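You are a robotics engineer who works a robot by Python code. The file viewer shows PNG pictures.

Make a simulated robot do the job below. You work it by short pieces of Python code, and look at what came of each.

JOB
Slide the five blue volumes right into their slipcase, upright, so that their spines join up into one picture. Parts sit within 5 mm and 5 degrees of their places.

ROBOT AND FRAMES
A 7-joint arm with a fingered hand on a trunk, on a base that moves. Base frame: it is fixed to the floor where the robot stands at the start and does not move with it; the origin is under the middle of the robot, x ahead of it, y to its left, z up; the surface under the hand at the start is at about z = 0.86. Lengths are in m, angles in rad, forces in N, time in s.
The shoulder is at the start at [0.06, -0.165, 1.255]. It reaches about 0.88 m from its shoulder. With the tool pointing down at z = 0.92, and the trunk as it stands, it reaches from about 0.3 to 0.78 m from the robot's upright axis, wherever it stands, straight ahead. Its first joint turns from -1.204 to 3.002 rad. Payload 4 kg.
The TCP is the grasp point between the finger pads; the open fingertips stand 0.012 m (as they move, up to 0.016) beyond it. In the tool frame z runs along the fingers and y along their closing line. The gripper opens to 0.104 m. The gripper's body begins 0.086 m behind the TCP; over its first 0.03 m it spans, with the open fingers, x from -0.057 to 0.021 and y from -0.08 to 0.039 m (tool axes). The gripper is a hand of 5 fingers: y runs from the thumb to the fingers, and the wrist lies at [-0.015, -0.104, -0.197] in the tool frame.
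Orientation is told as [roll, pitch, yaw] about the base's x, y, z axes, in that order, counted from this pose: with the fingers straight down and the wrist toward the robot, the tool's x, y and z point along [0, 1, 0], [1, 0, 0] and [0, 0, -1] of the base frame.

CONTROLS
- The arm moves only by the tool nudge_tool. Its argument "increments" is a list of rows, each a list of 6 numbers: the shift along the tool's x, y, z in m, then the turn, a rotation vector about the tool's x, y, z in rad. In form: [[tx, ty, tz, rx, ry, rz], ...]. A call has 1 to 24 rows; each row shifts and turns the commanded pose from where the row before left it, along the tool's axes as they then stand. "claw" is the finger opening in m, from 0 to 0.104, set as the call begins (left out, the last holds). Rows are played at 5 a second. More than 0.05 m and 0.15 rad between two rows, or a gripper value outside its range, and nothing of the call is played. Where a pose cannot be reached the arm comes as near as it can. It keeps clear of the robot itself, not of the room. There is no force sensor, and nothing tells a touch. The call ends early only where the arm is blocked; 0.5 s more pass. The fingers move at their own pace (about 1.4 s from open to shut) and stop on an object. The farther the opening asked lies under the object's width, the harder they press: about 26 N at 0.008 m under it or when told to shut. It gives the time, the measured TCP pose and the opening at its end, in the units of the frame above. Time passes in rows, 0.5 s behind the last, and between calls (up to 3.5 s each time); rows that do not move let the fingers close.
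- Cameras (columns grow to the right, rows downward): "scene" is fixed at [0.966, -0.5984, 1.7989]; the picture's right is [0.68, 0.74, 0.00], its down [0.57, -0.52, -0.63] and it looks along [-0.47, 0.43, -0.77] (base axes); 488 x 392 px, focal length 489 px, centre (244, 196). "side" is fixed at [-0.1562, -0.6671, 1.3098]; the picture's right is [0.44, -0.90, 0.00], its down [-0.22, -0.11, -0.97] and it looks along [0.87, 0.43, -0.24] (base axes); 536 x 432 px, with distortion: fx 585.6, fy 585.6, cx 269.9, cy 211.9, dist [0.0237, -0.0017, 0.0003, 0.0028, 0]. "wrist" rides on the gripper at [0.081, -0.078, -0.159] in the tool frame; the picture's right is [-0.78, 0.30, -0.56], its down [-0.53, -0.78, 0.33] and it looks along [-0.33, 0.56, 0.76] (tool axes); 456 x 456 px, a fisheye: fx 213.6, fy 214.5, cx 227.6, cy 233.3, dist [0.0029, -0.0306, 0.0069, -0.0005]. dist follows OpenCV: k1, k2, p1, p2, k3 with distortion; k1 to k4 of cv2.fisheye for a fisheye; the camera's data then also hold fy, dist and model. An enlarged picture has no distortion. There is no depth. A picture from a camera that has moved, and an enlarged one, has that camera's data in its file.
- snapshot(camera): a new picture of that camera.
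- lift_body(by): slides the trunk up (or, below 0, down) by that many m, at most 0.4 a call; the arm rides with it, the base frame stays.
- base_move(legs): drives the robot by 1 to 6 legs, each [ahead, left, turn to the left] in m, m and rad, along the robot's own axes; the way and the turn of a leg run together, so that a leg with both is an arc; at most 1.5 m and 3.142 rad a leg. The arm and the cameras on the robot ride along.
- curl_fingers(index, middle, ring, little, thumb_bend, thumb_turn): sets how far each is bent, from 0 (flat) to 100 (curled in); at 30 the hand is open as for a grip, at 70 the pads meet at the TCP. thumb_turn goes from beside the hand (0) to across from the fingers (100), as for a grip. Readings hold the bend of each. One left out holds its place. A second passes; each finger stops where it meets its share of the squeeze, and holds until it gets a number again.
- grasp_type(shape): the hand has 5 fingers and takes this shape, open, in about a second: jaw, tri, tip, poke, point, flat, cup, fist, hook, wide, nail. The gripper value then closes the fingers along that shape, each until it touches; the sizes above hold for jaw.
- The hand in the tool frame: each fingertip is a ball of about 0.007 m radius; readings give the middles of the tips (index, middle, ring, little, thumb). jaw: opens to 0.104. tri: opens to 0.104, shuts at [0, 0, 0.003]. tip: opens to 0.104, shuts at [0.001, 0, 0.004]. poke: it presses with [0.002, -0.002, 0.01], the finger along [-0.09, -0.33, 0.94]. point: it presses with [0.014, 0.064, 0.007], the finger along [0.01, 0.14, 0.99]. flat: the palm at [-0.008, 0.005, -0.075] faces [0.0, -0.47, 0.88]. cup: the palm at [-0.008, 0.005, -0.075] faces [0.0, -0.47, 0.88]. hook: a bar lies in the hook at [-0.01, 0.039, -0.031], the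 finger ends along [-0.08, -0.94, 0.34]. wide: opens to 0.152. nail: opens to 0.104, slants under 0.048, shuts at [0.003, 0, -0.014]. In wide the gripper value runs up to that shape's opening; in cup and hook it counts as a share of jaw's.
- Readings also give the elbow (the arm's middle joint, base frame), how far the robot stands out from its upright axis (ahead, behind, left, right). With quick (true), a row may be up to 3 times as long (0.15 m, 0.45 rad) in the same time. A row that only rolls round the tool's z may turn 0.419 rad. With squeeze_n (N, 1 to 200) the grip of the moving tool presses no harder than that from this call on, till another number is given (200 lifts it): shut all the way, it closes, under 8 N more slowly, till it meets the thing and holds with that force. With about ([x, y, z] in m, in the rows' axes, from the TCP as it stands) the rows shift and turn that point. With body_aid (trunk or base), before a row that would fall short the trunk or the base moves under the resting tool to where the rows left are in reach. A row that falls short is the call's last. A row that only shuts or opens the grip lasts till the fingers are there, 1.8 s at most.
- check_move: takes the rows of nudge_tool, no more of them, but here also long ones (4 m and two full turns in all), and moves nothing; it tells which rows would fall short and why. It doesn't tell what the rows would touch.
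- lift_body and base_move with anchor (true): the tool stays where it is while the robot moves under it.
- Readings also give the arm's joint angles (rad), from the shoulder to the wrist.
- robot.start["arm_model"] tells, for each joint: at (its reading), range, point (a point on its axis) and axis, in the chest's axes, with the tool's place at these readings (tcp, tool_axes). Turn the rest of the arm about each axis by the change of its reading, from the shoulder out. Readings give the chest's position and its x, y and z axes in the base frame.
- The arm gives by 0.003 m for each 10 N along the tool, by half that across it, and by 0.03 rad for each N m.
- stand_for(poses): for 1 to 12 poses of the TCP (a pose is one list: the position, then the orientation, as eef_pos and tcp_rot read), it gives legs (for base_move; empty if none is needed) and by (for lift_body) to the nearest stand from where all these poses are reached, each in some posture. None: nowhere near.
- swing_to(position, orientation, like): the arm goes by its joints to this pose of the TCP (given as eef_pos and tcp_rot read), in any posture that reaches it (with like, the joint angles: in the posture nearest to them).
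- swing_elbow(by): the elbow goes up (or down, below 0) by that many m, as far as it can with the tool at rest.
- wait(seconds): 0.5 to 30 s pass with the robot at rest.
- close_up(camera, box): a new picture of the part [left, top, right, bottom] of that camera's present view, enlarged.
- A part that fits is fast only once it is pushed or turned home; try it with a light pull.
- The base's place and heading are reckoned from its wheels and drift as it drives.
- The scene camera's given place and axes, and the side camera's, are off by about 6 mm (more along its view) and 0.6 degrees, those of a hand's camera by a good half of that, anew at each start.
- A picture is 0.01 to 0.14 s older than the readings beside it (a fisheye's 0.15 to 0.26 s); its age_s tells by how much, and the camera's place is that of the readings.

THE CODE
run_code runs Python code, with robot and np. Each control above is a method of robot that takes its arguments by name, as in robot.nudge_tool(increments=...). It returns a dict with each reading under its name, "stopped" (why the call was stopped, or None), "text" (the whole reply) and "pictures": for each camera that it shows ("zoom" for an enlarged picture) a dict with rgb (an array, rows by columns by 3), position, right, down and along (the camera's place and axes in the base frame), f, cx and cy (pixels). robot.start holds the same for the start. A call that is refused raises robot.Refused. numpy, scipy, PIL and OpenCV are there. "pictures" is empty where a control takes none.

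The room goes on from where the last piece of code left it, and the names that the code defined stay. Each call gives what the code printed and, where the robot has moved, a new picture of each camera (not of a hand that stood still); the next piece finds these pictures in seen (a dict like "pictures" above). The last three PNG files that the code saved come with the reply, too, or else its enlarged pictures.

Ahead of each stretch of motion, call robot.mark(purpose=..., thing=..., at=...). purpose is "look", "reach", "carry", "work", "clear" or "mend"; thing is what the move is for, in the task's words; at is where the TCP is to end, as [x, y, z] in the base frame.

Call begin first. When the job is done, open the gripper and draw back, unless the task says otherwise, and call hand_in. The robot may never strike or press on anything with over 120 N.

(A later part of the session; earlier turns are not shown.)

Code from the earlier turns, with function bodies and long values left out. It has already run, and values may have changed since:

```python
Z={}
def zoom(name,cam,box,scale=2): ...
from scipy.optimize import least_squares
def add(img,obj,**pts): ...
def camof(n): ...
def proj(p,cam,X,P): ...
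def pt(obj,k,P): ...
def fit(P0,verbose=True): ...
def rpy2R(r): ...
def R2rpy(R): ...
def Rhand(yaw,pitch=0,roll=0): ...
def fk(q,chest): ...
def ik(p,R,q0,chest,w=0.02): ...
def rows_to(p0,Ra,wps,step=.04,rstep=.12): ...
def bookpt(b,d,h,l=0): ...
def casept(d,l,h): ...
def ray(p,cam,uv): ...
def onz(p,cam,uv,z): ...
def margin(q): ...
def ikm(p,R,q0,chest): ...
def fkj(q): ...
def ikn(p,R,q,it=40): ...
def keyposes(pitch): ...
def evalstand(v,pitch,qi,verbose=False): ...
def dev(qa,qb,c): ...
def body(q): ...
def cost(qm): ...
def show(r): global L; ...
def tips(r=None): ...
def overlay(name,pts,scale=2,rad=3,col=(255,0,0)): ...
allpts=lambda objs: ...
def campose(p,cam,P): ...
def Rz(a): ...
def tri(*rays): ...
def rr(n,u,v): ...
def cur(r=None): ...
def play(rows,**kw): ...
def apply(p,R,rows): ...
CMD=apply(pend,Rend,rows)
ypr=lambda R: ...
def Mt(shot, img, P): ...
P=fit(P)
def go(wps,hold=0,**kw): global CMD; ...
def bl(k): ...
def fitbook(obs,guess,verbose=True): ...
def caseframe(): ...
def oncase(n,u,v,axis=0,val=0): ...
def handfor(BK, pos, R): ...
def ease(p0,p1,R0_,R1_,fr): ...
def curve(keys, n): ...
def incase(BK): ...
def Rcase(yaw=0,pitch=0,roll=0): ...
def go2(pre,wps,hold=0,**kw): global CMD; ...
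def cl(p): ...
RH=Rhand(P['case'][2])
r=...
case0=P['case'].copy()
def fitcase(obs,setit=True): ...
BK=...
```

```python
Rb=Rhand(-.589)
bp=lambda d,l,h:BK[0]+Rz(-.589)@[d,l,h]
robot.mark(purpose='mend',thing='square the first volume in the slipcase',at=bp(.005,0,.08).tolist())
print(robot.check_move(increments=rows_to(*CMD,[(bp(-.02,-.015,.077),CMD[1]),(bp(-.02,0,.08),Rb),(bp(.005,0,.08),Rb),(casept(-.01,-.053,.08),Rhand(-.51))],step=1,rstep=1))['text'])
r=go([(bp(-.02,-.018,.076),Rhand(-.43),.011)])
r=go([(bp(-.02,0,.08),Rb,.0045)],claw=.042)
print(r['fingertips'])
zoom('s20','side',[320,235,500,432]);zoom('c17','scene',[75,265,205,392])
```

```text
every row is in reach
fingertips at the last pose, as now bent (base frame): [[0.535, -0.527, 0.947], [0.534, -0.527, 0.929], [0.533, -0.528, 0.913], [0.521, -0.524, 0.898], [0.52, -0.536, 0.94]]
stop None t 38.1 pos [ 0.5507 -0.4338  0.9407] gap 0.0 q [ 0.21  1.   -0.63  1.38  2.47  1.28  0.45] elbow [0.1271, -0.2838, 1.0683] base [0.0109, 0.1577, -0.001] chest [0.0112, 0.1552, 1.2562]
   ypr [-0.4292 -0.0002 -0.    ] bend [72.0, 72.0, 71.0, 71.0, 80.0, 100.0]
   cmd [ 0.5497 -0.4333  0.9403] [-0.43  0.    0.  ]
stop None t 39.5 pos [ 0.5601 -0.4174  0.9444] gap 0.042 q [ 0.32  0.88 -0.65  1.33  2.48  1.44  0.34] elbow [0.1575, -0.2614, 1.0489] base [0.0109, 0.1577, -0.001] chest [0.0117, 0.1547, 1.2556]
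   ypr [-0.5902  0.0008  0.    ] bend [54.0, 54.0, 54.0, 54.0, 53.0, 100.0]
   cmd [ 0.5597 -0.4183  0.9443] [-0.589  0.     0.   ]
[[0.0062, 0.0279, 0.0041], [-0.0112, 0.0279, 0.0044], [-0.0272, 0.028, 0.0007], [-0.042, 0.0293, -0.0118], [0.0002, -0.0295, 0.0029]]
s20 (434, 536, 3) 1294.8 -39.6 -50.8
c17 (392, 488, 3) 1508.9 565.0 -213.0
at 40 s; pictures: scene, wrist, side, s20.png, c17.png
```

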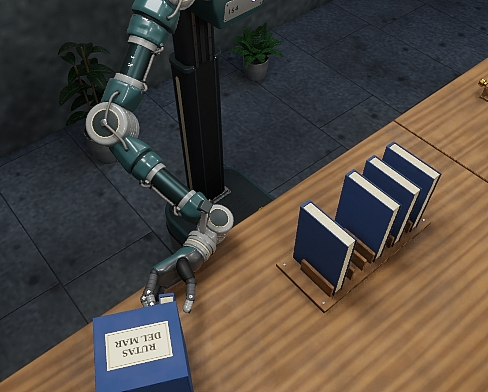

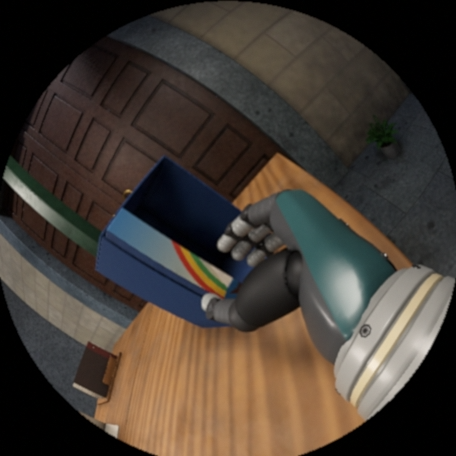

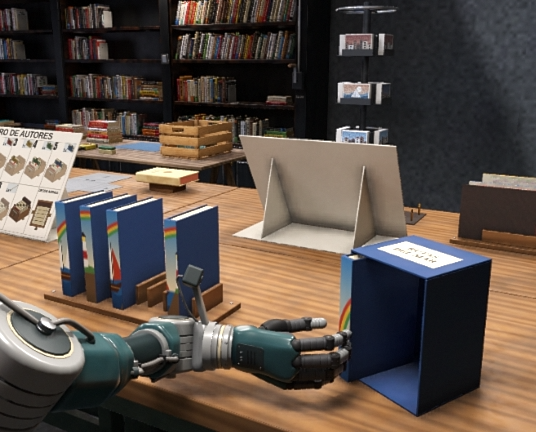

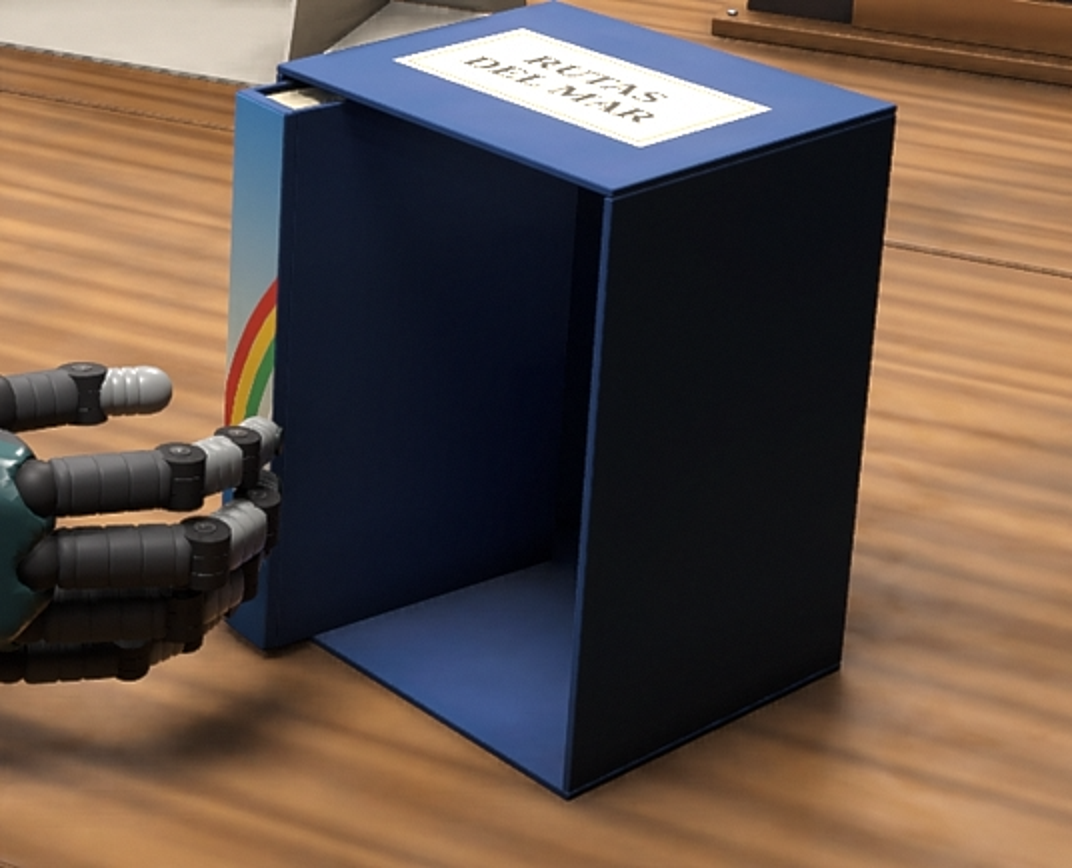

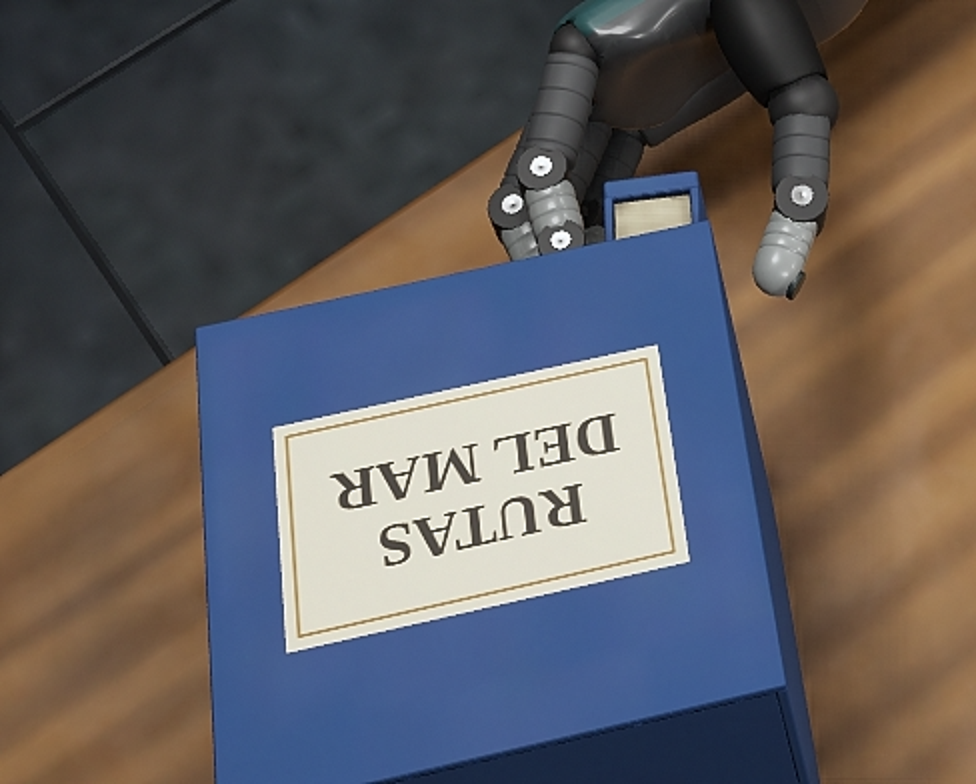

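```python
r=go([(bp(.0045,-.0005,.08),Rb,.009)])
r=go([],hold=2,claw=0.0,squeeze_n=14);print(r['fingertips'])
BK=(BK[0],Rz(-.589))
tg=handfor(BK,casept(-.0185,.0522,.003),Rcase(.02,0,0))
r=go(ease(CMD[0],tg[0],CMD[1],tg[1],[.2,.45,.7,.9,1]))
zoom('s21','side',[320,235,500,432]);zoom('c18','scene',[75,265,205,392])
```

```text
stop None t 40.5 pos [ 0.5797 -0.433   0.9428] gap 0.042 q [ 0.39  0.85 -0.65  1.21  2.47  1.37  0.34] elbow [0.1761, -0.2515, 1.0461] base [0.0109, 0.1577, -0.001] chest [0.0118, 0.1546, 1.2556]
   ypr [-0.5882 -0.0012  0.    ] bend [54.0, 54.0, 54.0, 54.0, 53.0, 100.0]
   cmd [ 0.5798 -0.4323  0.9443] [-0.589  0.     0.   ]
stop None t 42.1 pos [ 0.5791 -0.4347  0.9435] gap 0.0196 q [ 0.39  0.85 -0.65  1.21  2.47  1.37  0.34] elbow [0.1761, -0.2515, 1.0461] base [0.0109, 0.1577, -0.001] chest [0.0114, 0.1546, 1.2556]
   ypr [-0.5892 -0.0002 -0.005 ] bend [64.0, 64.0, 64.0, 68.0, 59.0, 100.0]
   cmd [ 0.5798 -0.4323  0.9443] [-0.589  0.     0.   ]
[[0.0049, 0.0152, 0.0035], [-0.0113, 0.0153, 0.0044], [-0.0278, 0.0149, 0.0003], [-0.0434, 0.0121, -0.0125], [0.0001, -0.0212, 0.0029]]
stop None t 43.3 pos [ 0.5795 -0.4346  0.9435] gap 0.0186 q [ 0.34  0.9  -0.65  1.26  2.46  1.29  0.37] elbow [0.1594, -0.2622, 1.0522] base [0.0109, 0.1577, -0.001] chest [0.0107, 0.1547, 1.2549]
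   ypr [-0.4992 -0.0002 -0.003 ] bend [64.0, 64.0, 65.0, 68.0, 59.0, 100.0]
   cmd [ 0.5809 -0.4324  0.9443] [-0.4891  0.      0.    ]
s21 (434, 536, 3) 1294.8 -39.6 -50.8
c18 (392, 488, 3) 1508.9 565.0 -213.0
at 43 s; pictures: scene, wrist, side, s21.png, c18.png
```

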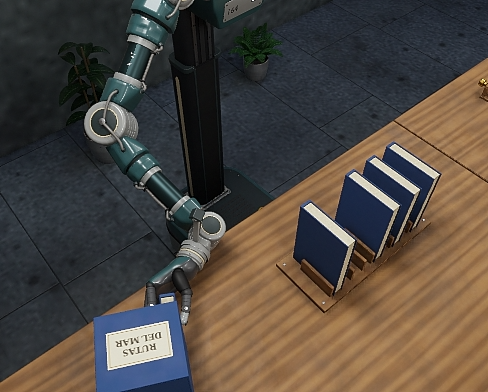

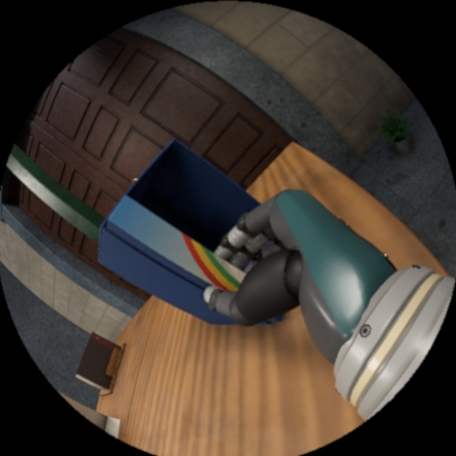

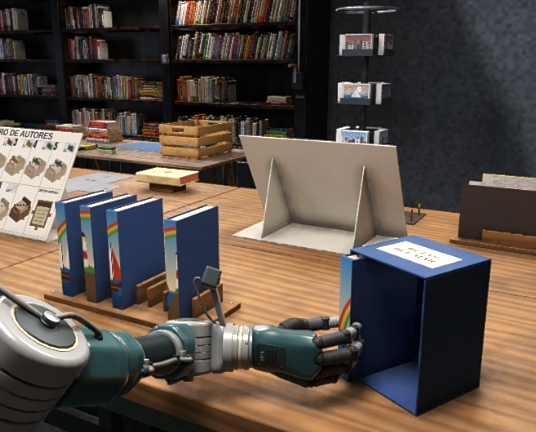

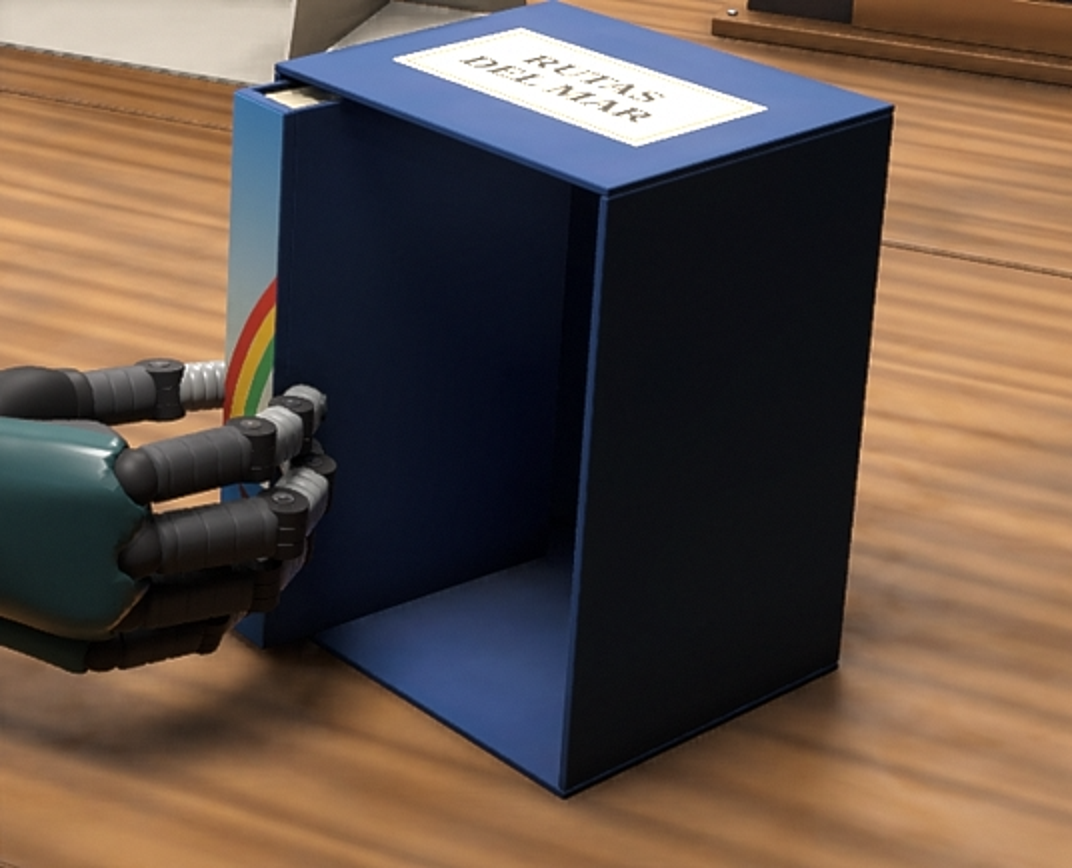

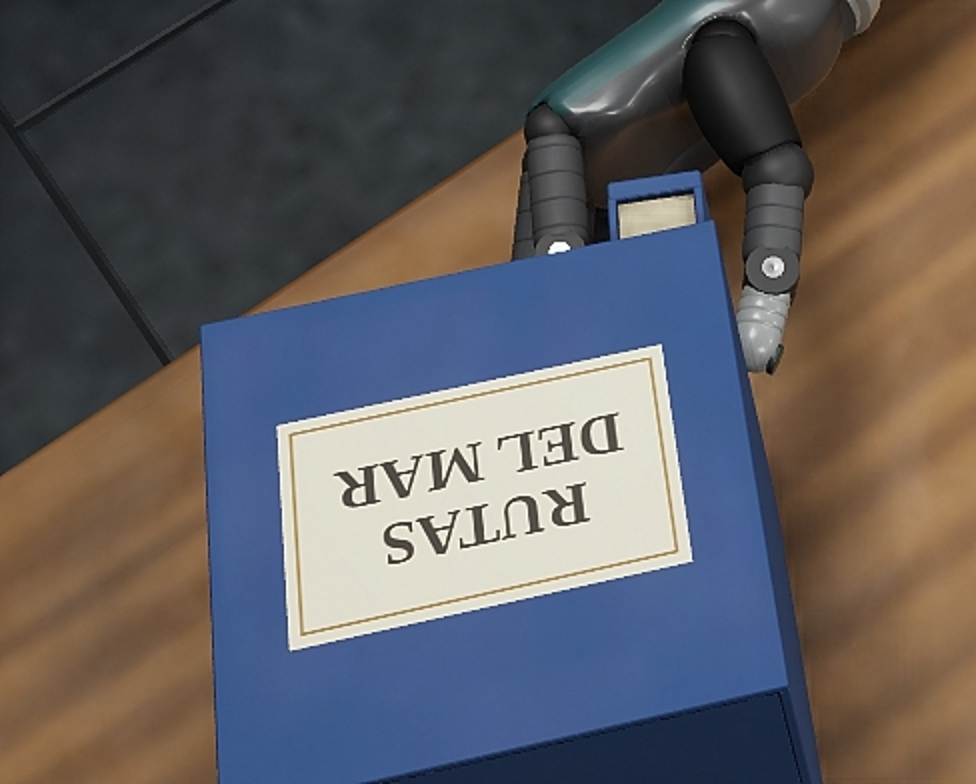

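```python
piv=CMD[0]+CMD[1]@[0,-.008,.003]
A=Rz(.15);tg=(piv+A@(CMD[0]-piv),A@CMD[1])
r=go2(1,ease(CMD[0],tg[0],CMD[1],tg[1],[.2,.45,.7,.9,1]),claw=0.0,squeeze_n=200);print(r['fingertips'])
zoom('s22','side',[320,235,500,432]);zoom('c19','scene',[75,265,205,392])
```

```text
stop None t 44.7 pos [ 0.5829 -0.4334  0.9441] gap 0.0138 q [ 0.28  0.98 -0.66  1.3   2.44  1.15  0.45] elbow [0.1401, -0.2796, 1.0681] base [0.0109, 0.1577, -0.001] chest [0.011, 0.1544, 1.2549]
   ypr [-0.3472  0.0048 -0.    ] bend [65.0, 65.0, 65.0, 70.0, 60.0, 100.0]
   cmd [ 0.5818 -0.4333  0.9443] [-0.3391  0.      0.    ]
[[0.0073, 0.0124, 0.0046], [-0.012, 0.0146, 0.0039], [-0.0276, 0.0141, -0.0003], [-0.0426, 0.0106, -0.0118], [0.0005, -0.0222, 0.0022]]
s22 (434, 536, 3) 1294.8 -39.6 -50.8
c19 (392, 488, 3) 1508.9 565.0 -213.0
at 45 s; pictures: scene, wrist, side, s22.png, c19.png
```

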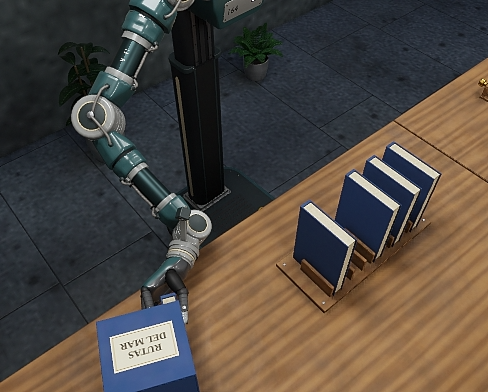

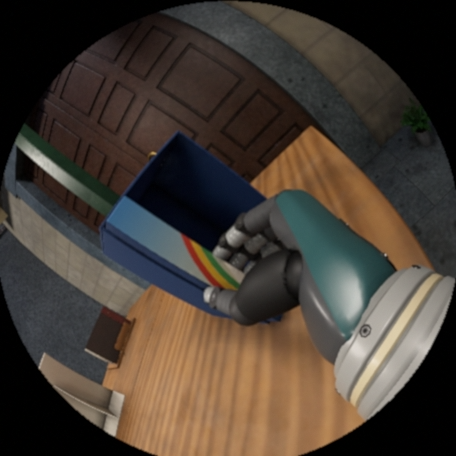

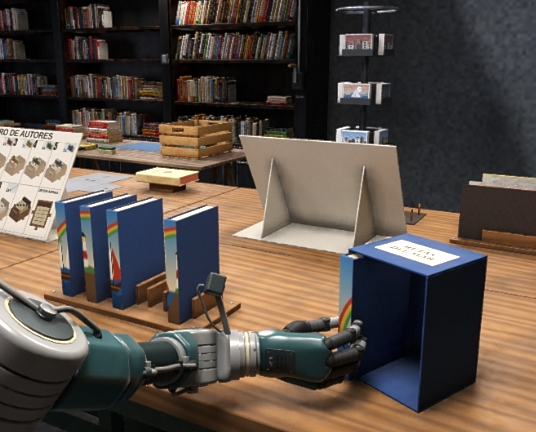

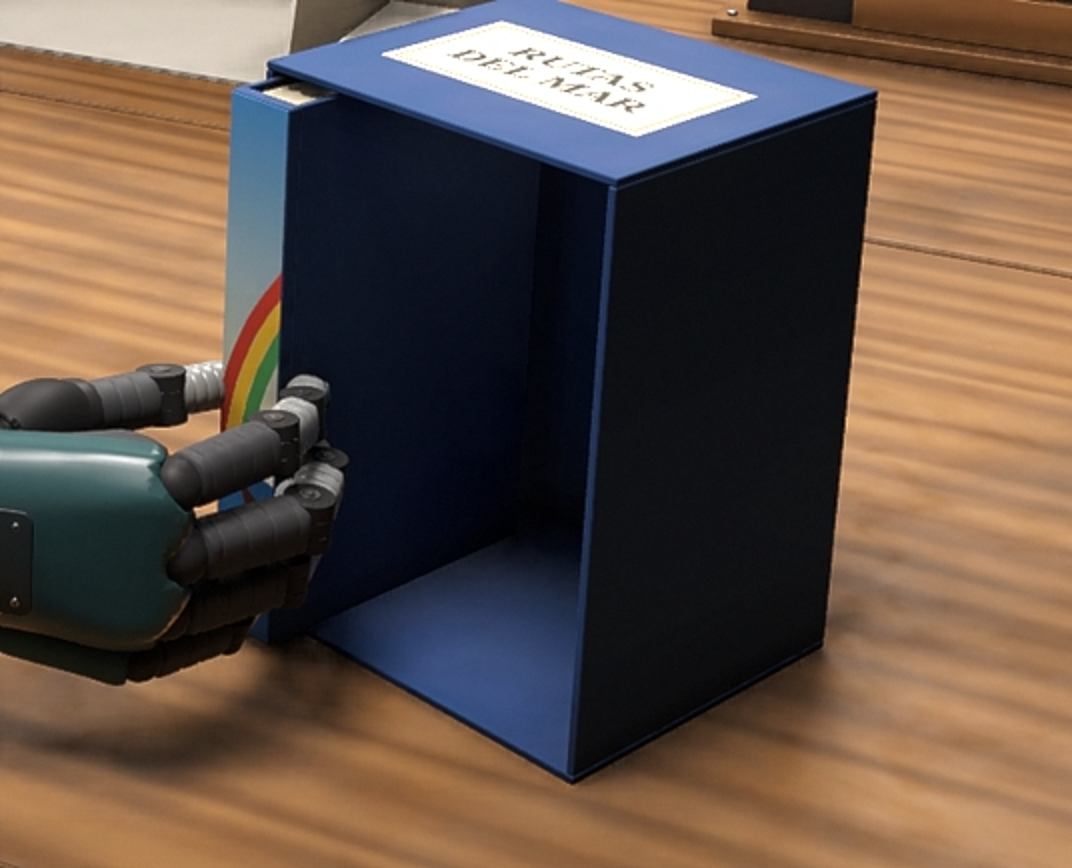

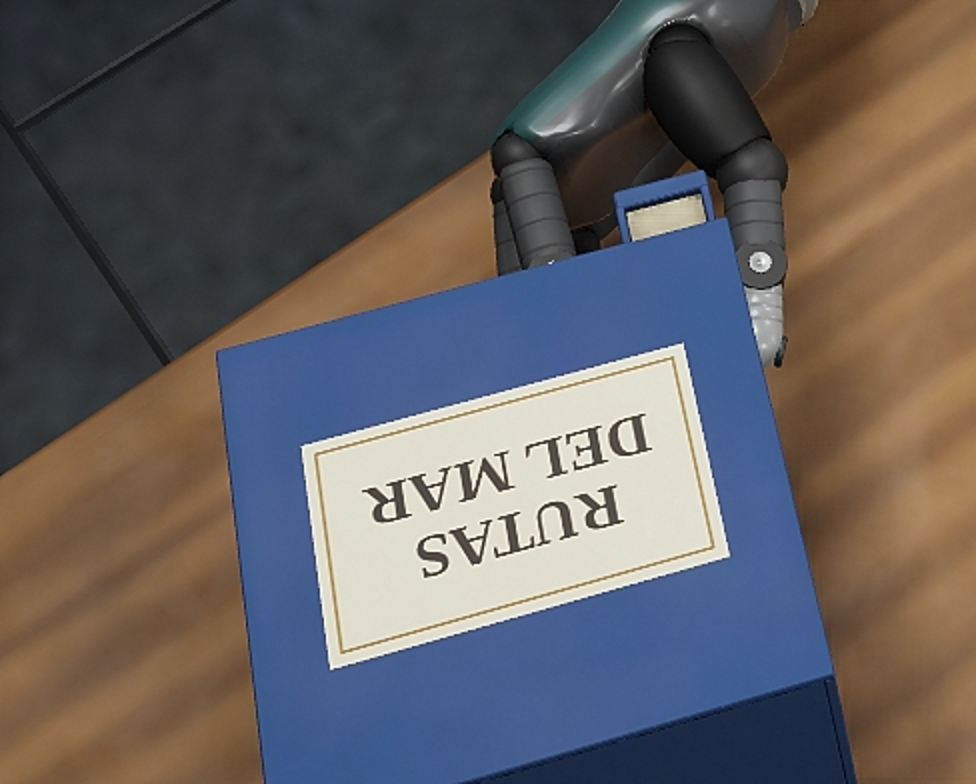

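```python
fitcase({'s22':dict(FLT=(267,63),FRT=(615,180),BRT=(877,91),FRB=(573,783),BRB=(823,646),FL=(382,54),FR=(636,136),BR=(757,97),BL=(502,21)),'c19':dict(FRT=(216,352),FLT=(727,218),BLT=(833,675),FL=(684,344),FR=(301,446),BR=(330,669),BL=(730,555))})
BK=fitbook({'s22':dict(FLT=(232,90),FRT=(290,110),BRB=(516,534)),'c19':dict(FRT=(614,193),FLT=(705,169))},[.57,-.44,.864,-.5,0,0]);incase(BK)
print([oncase('s22',u,v,2,.0025).round(4) for u,v in[(312,630),(516,534)]])
```

```text
case [ 0.5737 -0.4821 -0.4544] rms 1.01 centre moved (start frame, mm) [11.7 15.4  0. ] turn deg -3.71
book [ 0.5792 -0.428   0.8639 -0.444  -0.     -0.0085] rms 0.96 max 2.2
 tcp in book [ 0.0046 -0.0044  0.0804] rel ypr [-0.1049 -0.     -0.0085]
 ypr in case [ 0.0104 -0.     -0.0085]
  FLT [-18.9  64.9 185.9]
  FLB [-18.8  63.3   2.5]
  FRT [-18.6  40.2 186.1]
  FRB [-18.6  38.7   2.7]
  BLT [104.8  66.1 185.9]
  BLB [104.8  64.6   2.5]
  BRT [105.   41.5 186.1]
  BRB [105.   40.    2.7]
[array([-0.    ,  0.0381,  0.0025]), array([0.1053, 0.0401, 0.0025])]
at 45 s; pictures: none, as the robot has not moved
```

```python
RH=Rhand(P['case'][2]+.02)
robot.mark(purpose='work',thing='push first volume home',at=casept(-.0098,.0785,.08).tolist())
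l0=cl(CMD[0])[1]
r=go2(1,[(casept(-.037,l0+.003,.082),RH,.012),(casept(-.039,.064,.08),RH,.015),(casept(-.036,.0785,.08),RH,.015),(casept(-.0098,.0785,.08),RH,.0055)],claw=.042);print(r['fingertips'])
zoom('s23','side',[320,235,500,432]);zoom('c20','scene',[75,265,205,392]);zoom('w11','wrist',[110,130,310,330])
```

```text
stop None t 48.1 pos [ 0.5976 -0.4067  0.9417] gap 0.0408 q [ 0.36  0.87 -0.67  1.27  2.44  1.27  0.36] elbow [0.1646, -0.2587, 1.0464] base [0.0109, 0.1577, -0.001] chest [0.0117, 0.1554, 1.254]
   ypr [-0.4412  0.0048 -0.002 ] bend [54.0, 54.0, 54.0, 54.0, 55.0, 100.0]
   cmd [ 0.5993 -0.4072  0.9413] [-0.4344  0.      0.    ]
[[0.0058, 0.0285, 0.004], [-0.0112, 0.0275, 0.004], [-0.0282, 0.0288, 0.0003], [-0.0422, 0.0305, -0.0122], [0.0003, -0.0294, 0.0029]]
s23 (434, 536, 3) 1294.8 -39.6 -50.8
c20 (392, 488, 3) 1508.9 565.0 -213.0
w11 (456, 456, 3) 397.7 274.8 236.9
at 48 s; pictures: scene, wrist, side, s23.png, c20.png, w11.png
```

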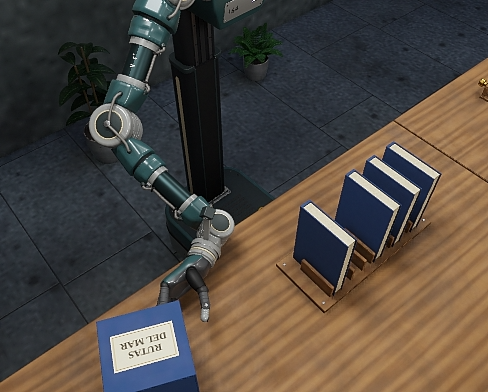

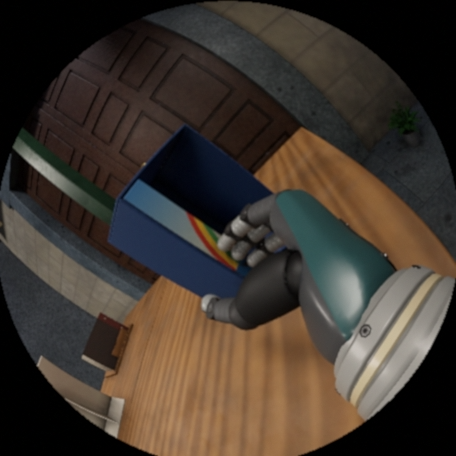

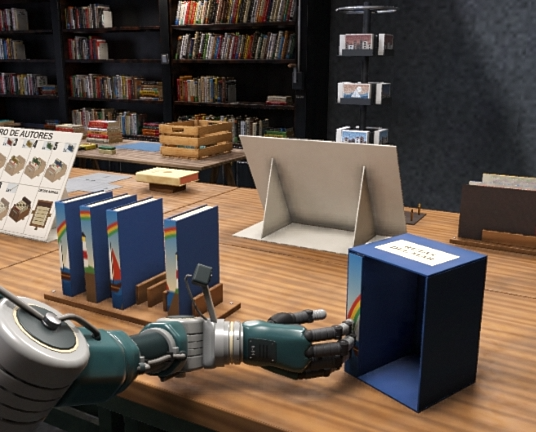

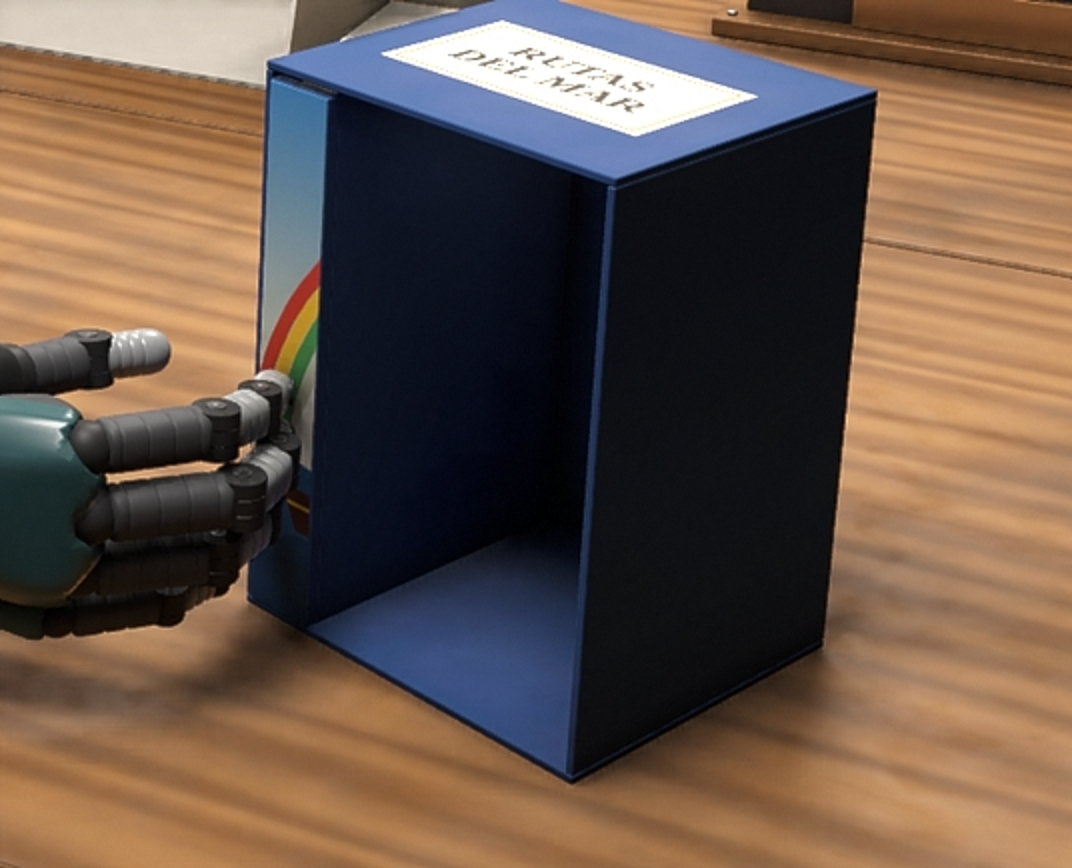

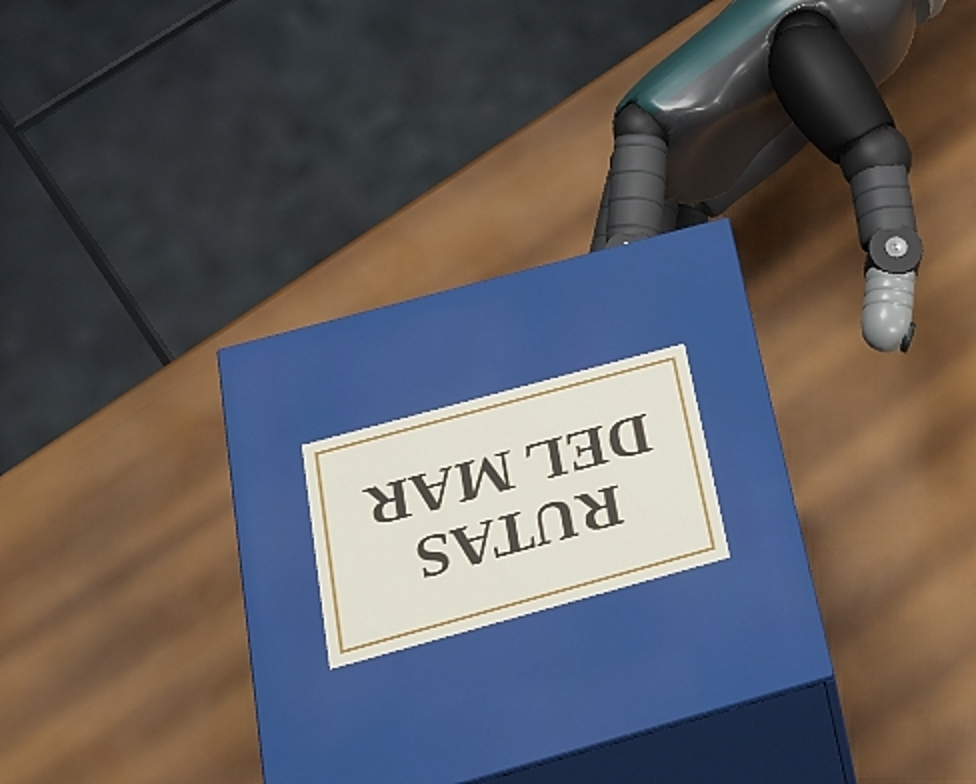

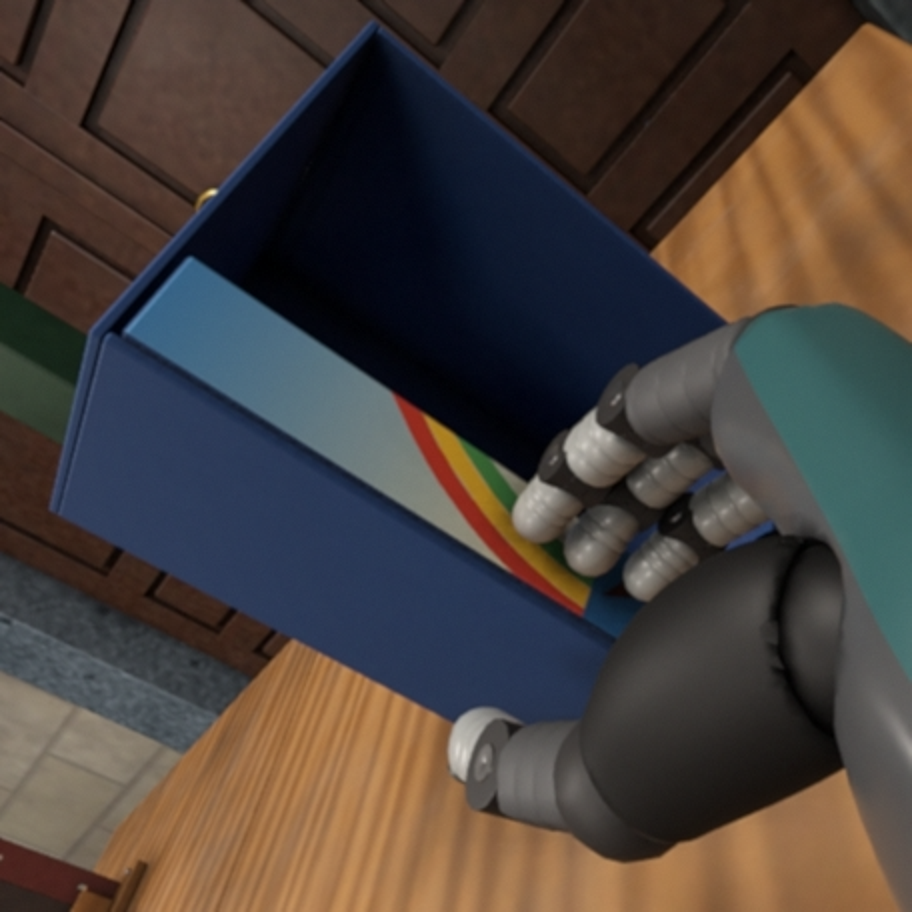

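```python
zoom('s24','side',[335,340,405,400]);zoom('s25','side',[335,235,405,295])
print(oncase('s23',308,626,2,.0025).round(4),oncase('s23',329,99,2,.186).round(4))
fitcase({'s23':dict(FLT=(267,63),FRT=(614,180),BRT=(877,91),FRB=(572,783),BRB=(823,646),FLB=(248,601),FL=(382,54),FR=(636,136),BR=(757,97),BL=(502,21)),'c20':dict(FRT=(217,351),FLT=(729,218),BLT=(833,676),FL=(685,344),FR=(302,445),BR=(330,668),BL=(730,556))})
```

```text
s24 (434, 536, 3) 4247.8 -454.5 -925.8
s25 (434, 536, 3) 4242.1 -455.0 -167.2
[0.0008 0.0407 0.0025] [-0.0012  0.0397  0.186 ]
case [ 0.5738 -0.4818 -0.457 ] rms 1.04 centre moved (start frame, mm) [11.8 15.5  0. ] turn deg -3.86
at 48 s; pictures: s24.png, s25.png
```

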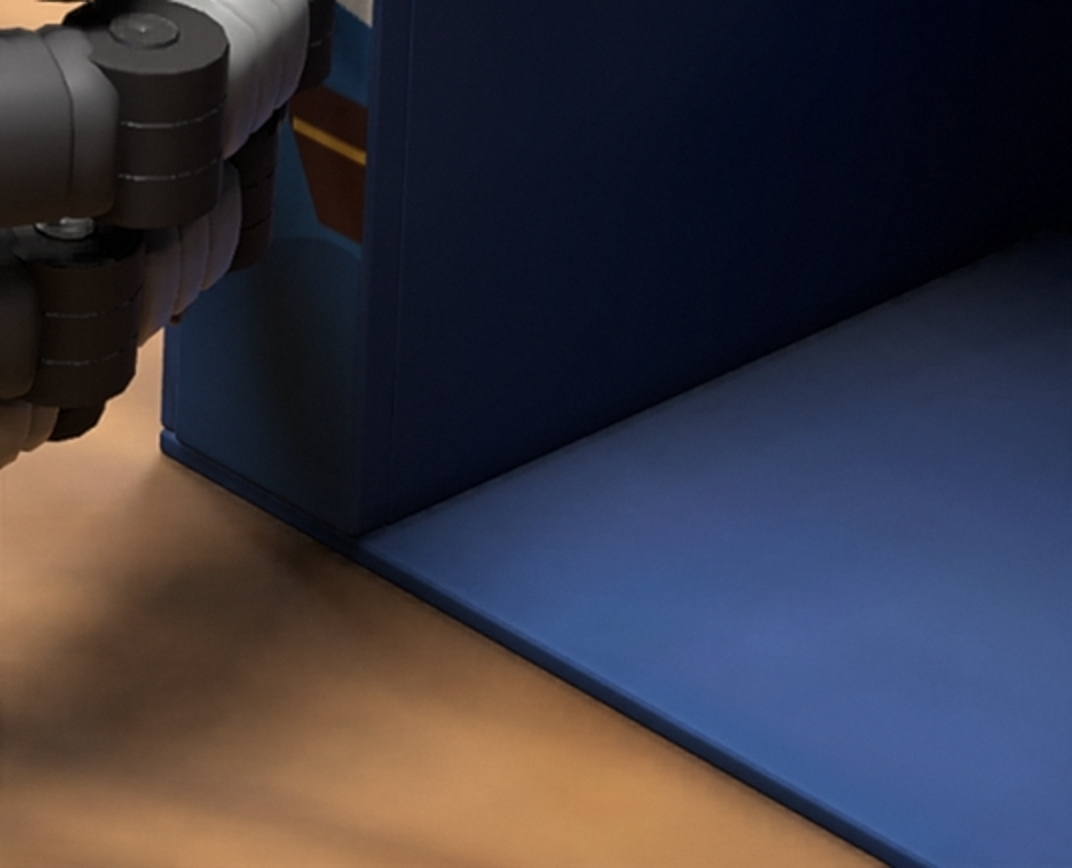

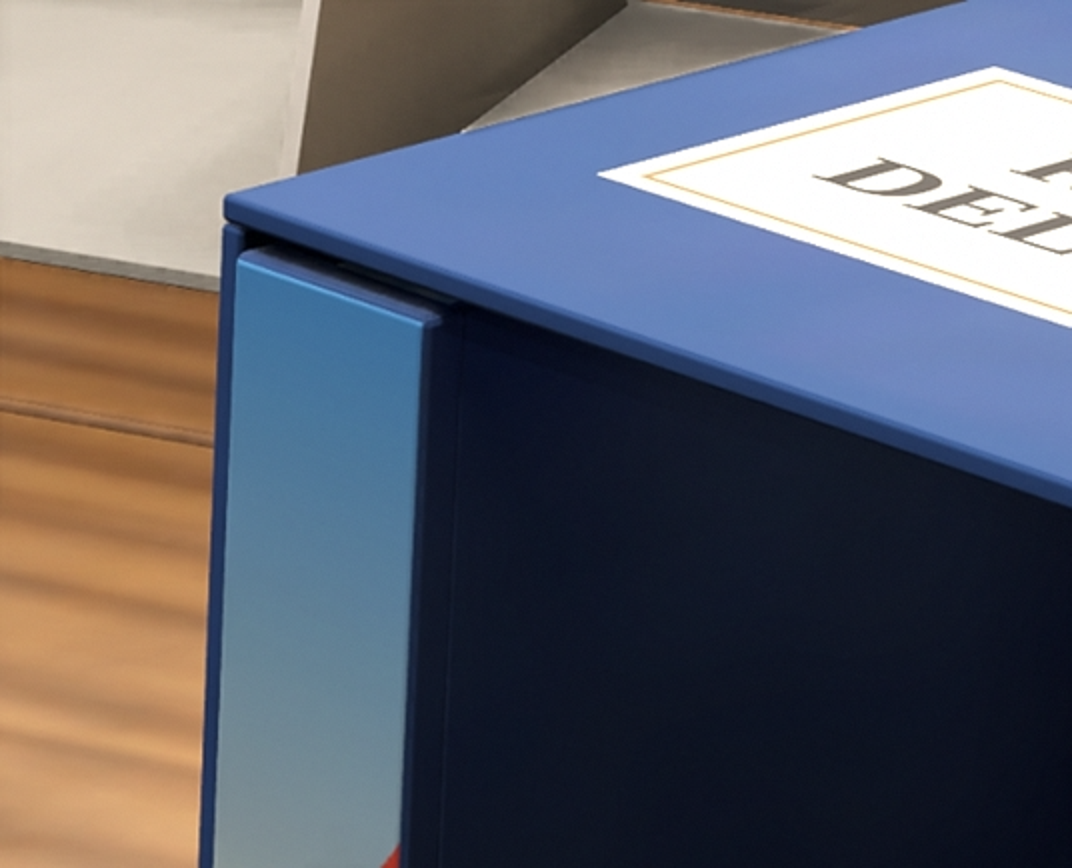

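```python
RH=Rhand(P['case'][2]+.02)
r=go([(CMD[0]+Rcase()@[.0022,0,0],CMD[1],.003)])
RA=Rhand(P['A'][2]-.18)
robot.mark(purpose='reach',thing='second volume (white sails)',at=bookpt('A',.045,.098,.003).tolist())
keys=[CMD,(casept(-.05,.095,.088),RH),(np.array([.545,-.2,.965]),Rhand(-.33)),(np.array([.55,.09,.971]),RA),(bookpt('A',-.045,.098,-.001),RA),(bookpt('A',-.018,.098,.003),RA)]
wp=curve(keys,19)
print(robot.check_move(increments=rows_to(*CMD,wp+[(bookpt('A',.045,.098,.003),RA,.04)]))['text'])
print(np.array([w[0] for w in wp]).round(3))
```

```text
stop None t 48.8 pos [ 0.6008 -0.4073  0.9404] gap 0.0406 q [ 0.37  0.87 -0.67  1.26  2.44  1.26  0.36] elbow [0.167, -0.2555, 1.0477] base [0.0109, 0.1577, -0.001] chest [0.0118, 0.1552, 1.254]
   ypr [-0.4412  0.0048 -0.002 ] bend [54.0, 54.0, 54.0, 54.0, 55.0, 100.0]
   cmd [ 0.6013 -0.4082  0.9413] [-0.4344  0.      0.    ]
every row is in reach
fingertips at the last pose, as now bent (base frame): [[0.661, 0.115, 0.977], [0.661, 0.114, 0.959], [0.657, 0.115, 0.943], [0.645, 0.117, 0.929], [0.673, 0.171, 0.971]]
[[ 0.594 -0.402  0.943]
 [ 0.578 -0.387  0.947]
 [ 0.566 -0.36   0.952]
 [ 0.558 -0.326  0.956]
 [ 0.552 -0.29   0.959]
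 [ 0.547 -0.253  0.962]
 [ 0.545 -0.216  0.964]
 [ 0.545 -0.18   0.966]
 [ 0.545 -0.144  0.967]
 [ 0.545 -0.107  0.968]
 [ 0.546 -0.069  0.969]
 [ 0.546 -0.032  0.969]
 [ 0.547  0.005  0.97 ]
 [ 0.548  0.041  0.97 ]
 [ 0.549  0.078  0.971]
 [ 0.556  0.118  0.971]
 [ 0.573  0.143  0.971]
 [ 0.592  0.146  0.971]
 [ 0.601  0.146  0.971]]
at 49 s; pictures: scene, wrist, side
```

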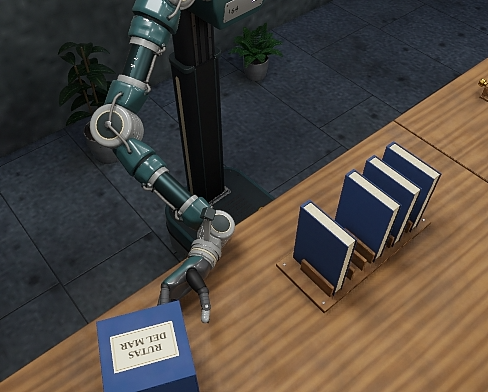

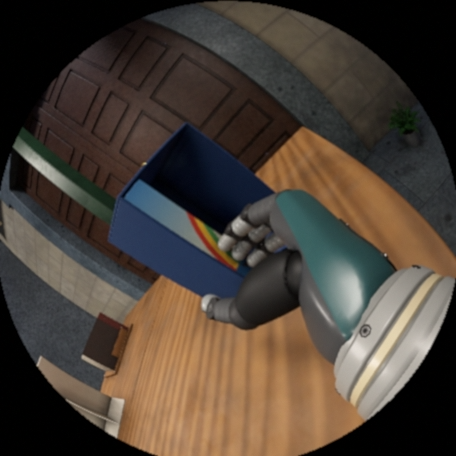

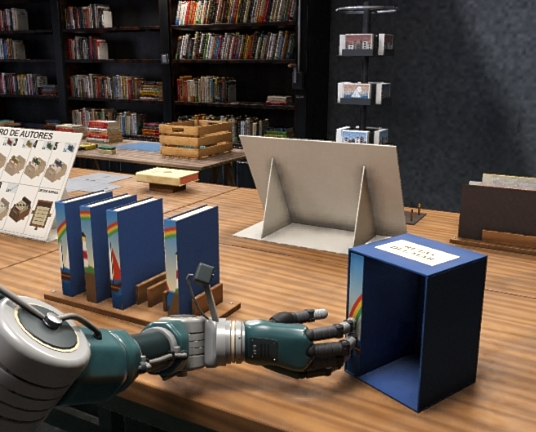

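```python
r=go(wp,claw=.038)
zoom('w12','wrist',[100,160,300,360]);overlay('w12',allpts('ABC')+list(tips()))
zoom('s26','side',[10,190,150,320]);overlay('s26',list(CMD[0]+np.array(L['fingertips'])@CMD[1].T))
zoom('s27','side',[335,235,500,425])
```

```text
stop None t 52.9 pos [0.6015 0.1469 0.9705] gap 0.0383 q [ 0.55 -0.04 -1.07  1.27  2.02  1.89 -0.01] elbow [0.2523, 0.0258, 0.9725] base [0.0109, 0.1577, -0.001] chest [0.0122, 0.1584, 1.255]
   ypr [-0.2282  0.0018  0.002 ] bend [56.0, 55.0, 55.0, 55.0, 56.0, 100.0]
   cmd [0.6006 0.1463 0.9714] [-0.2275  0.      0.    ]
w12 (456, 456, 3) 375.6 303.5 154.9
s26 (434, 536, 3) 1956.0 902.0 73.1
s27 (434, 536, 3) 1342.2 -68.1 -52.6
at 53 s; pictures: scene, wrist, side, w12.png, s26.png, s27.png
```

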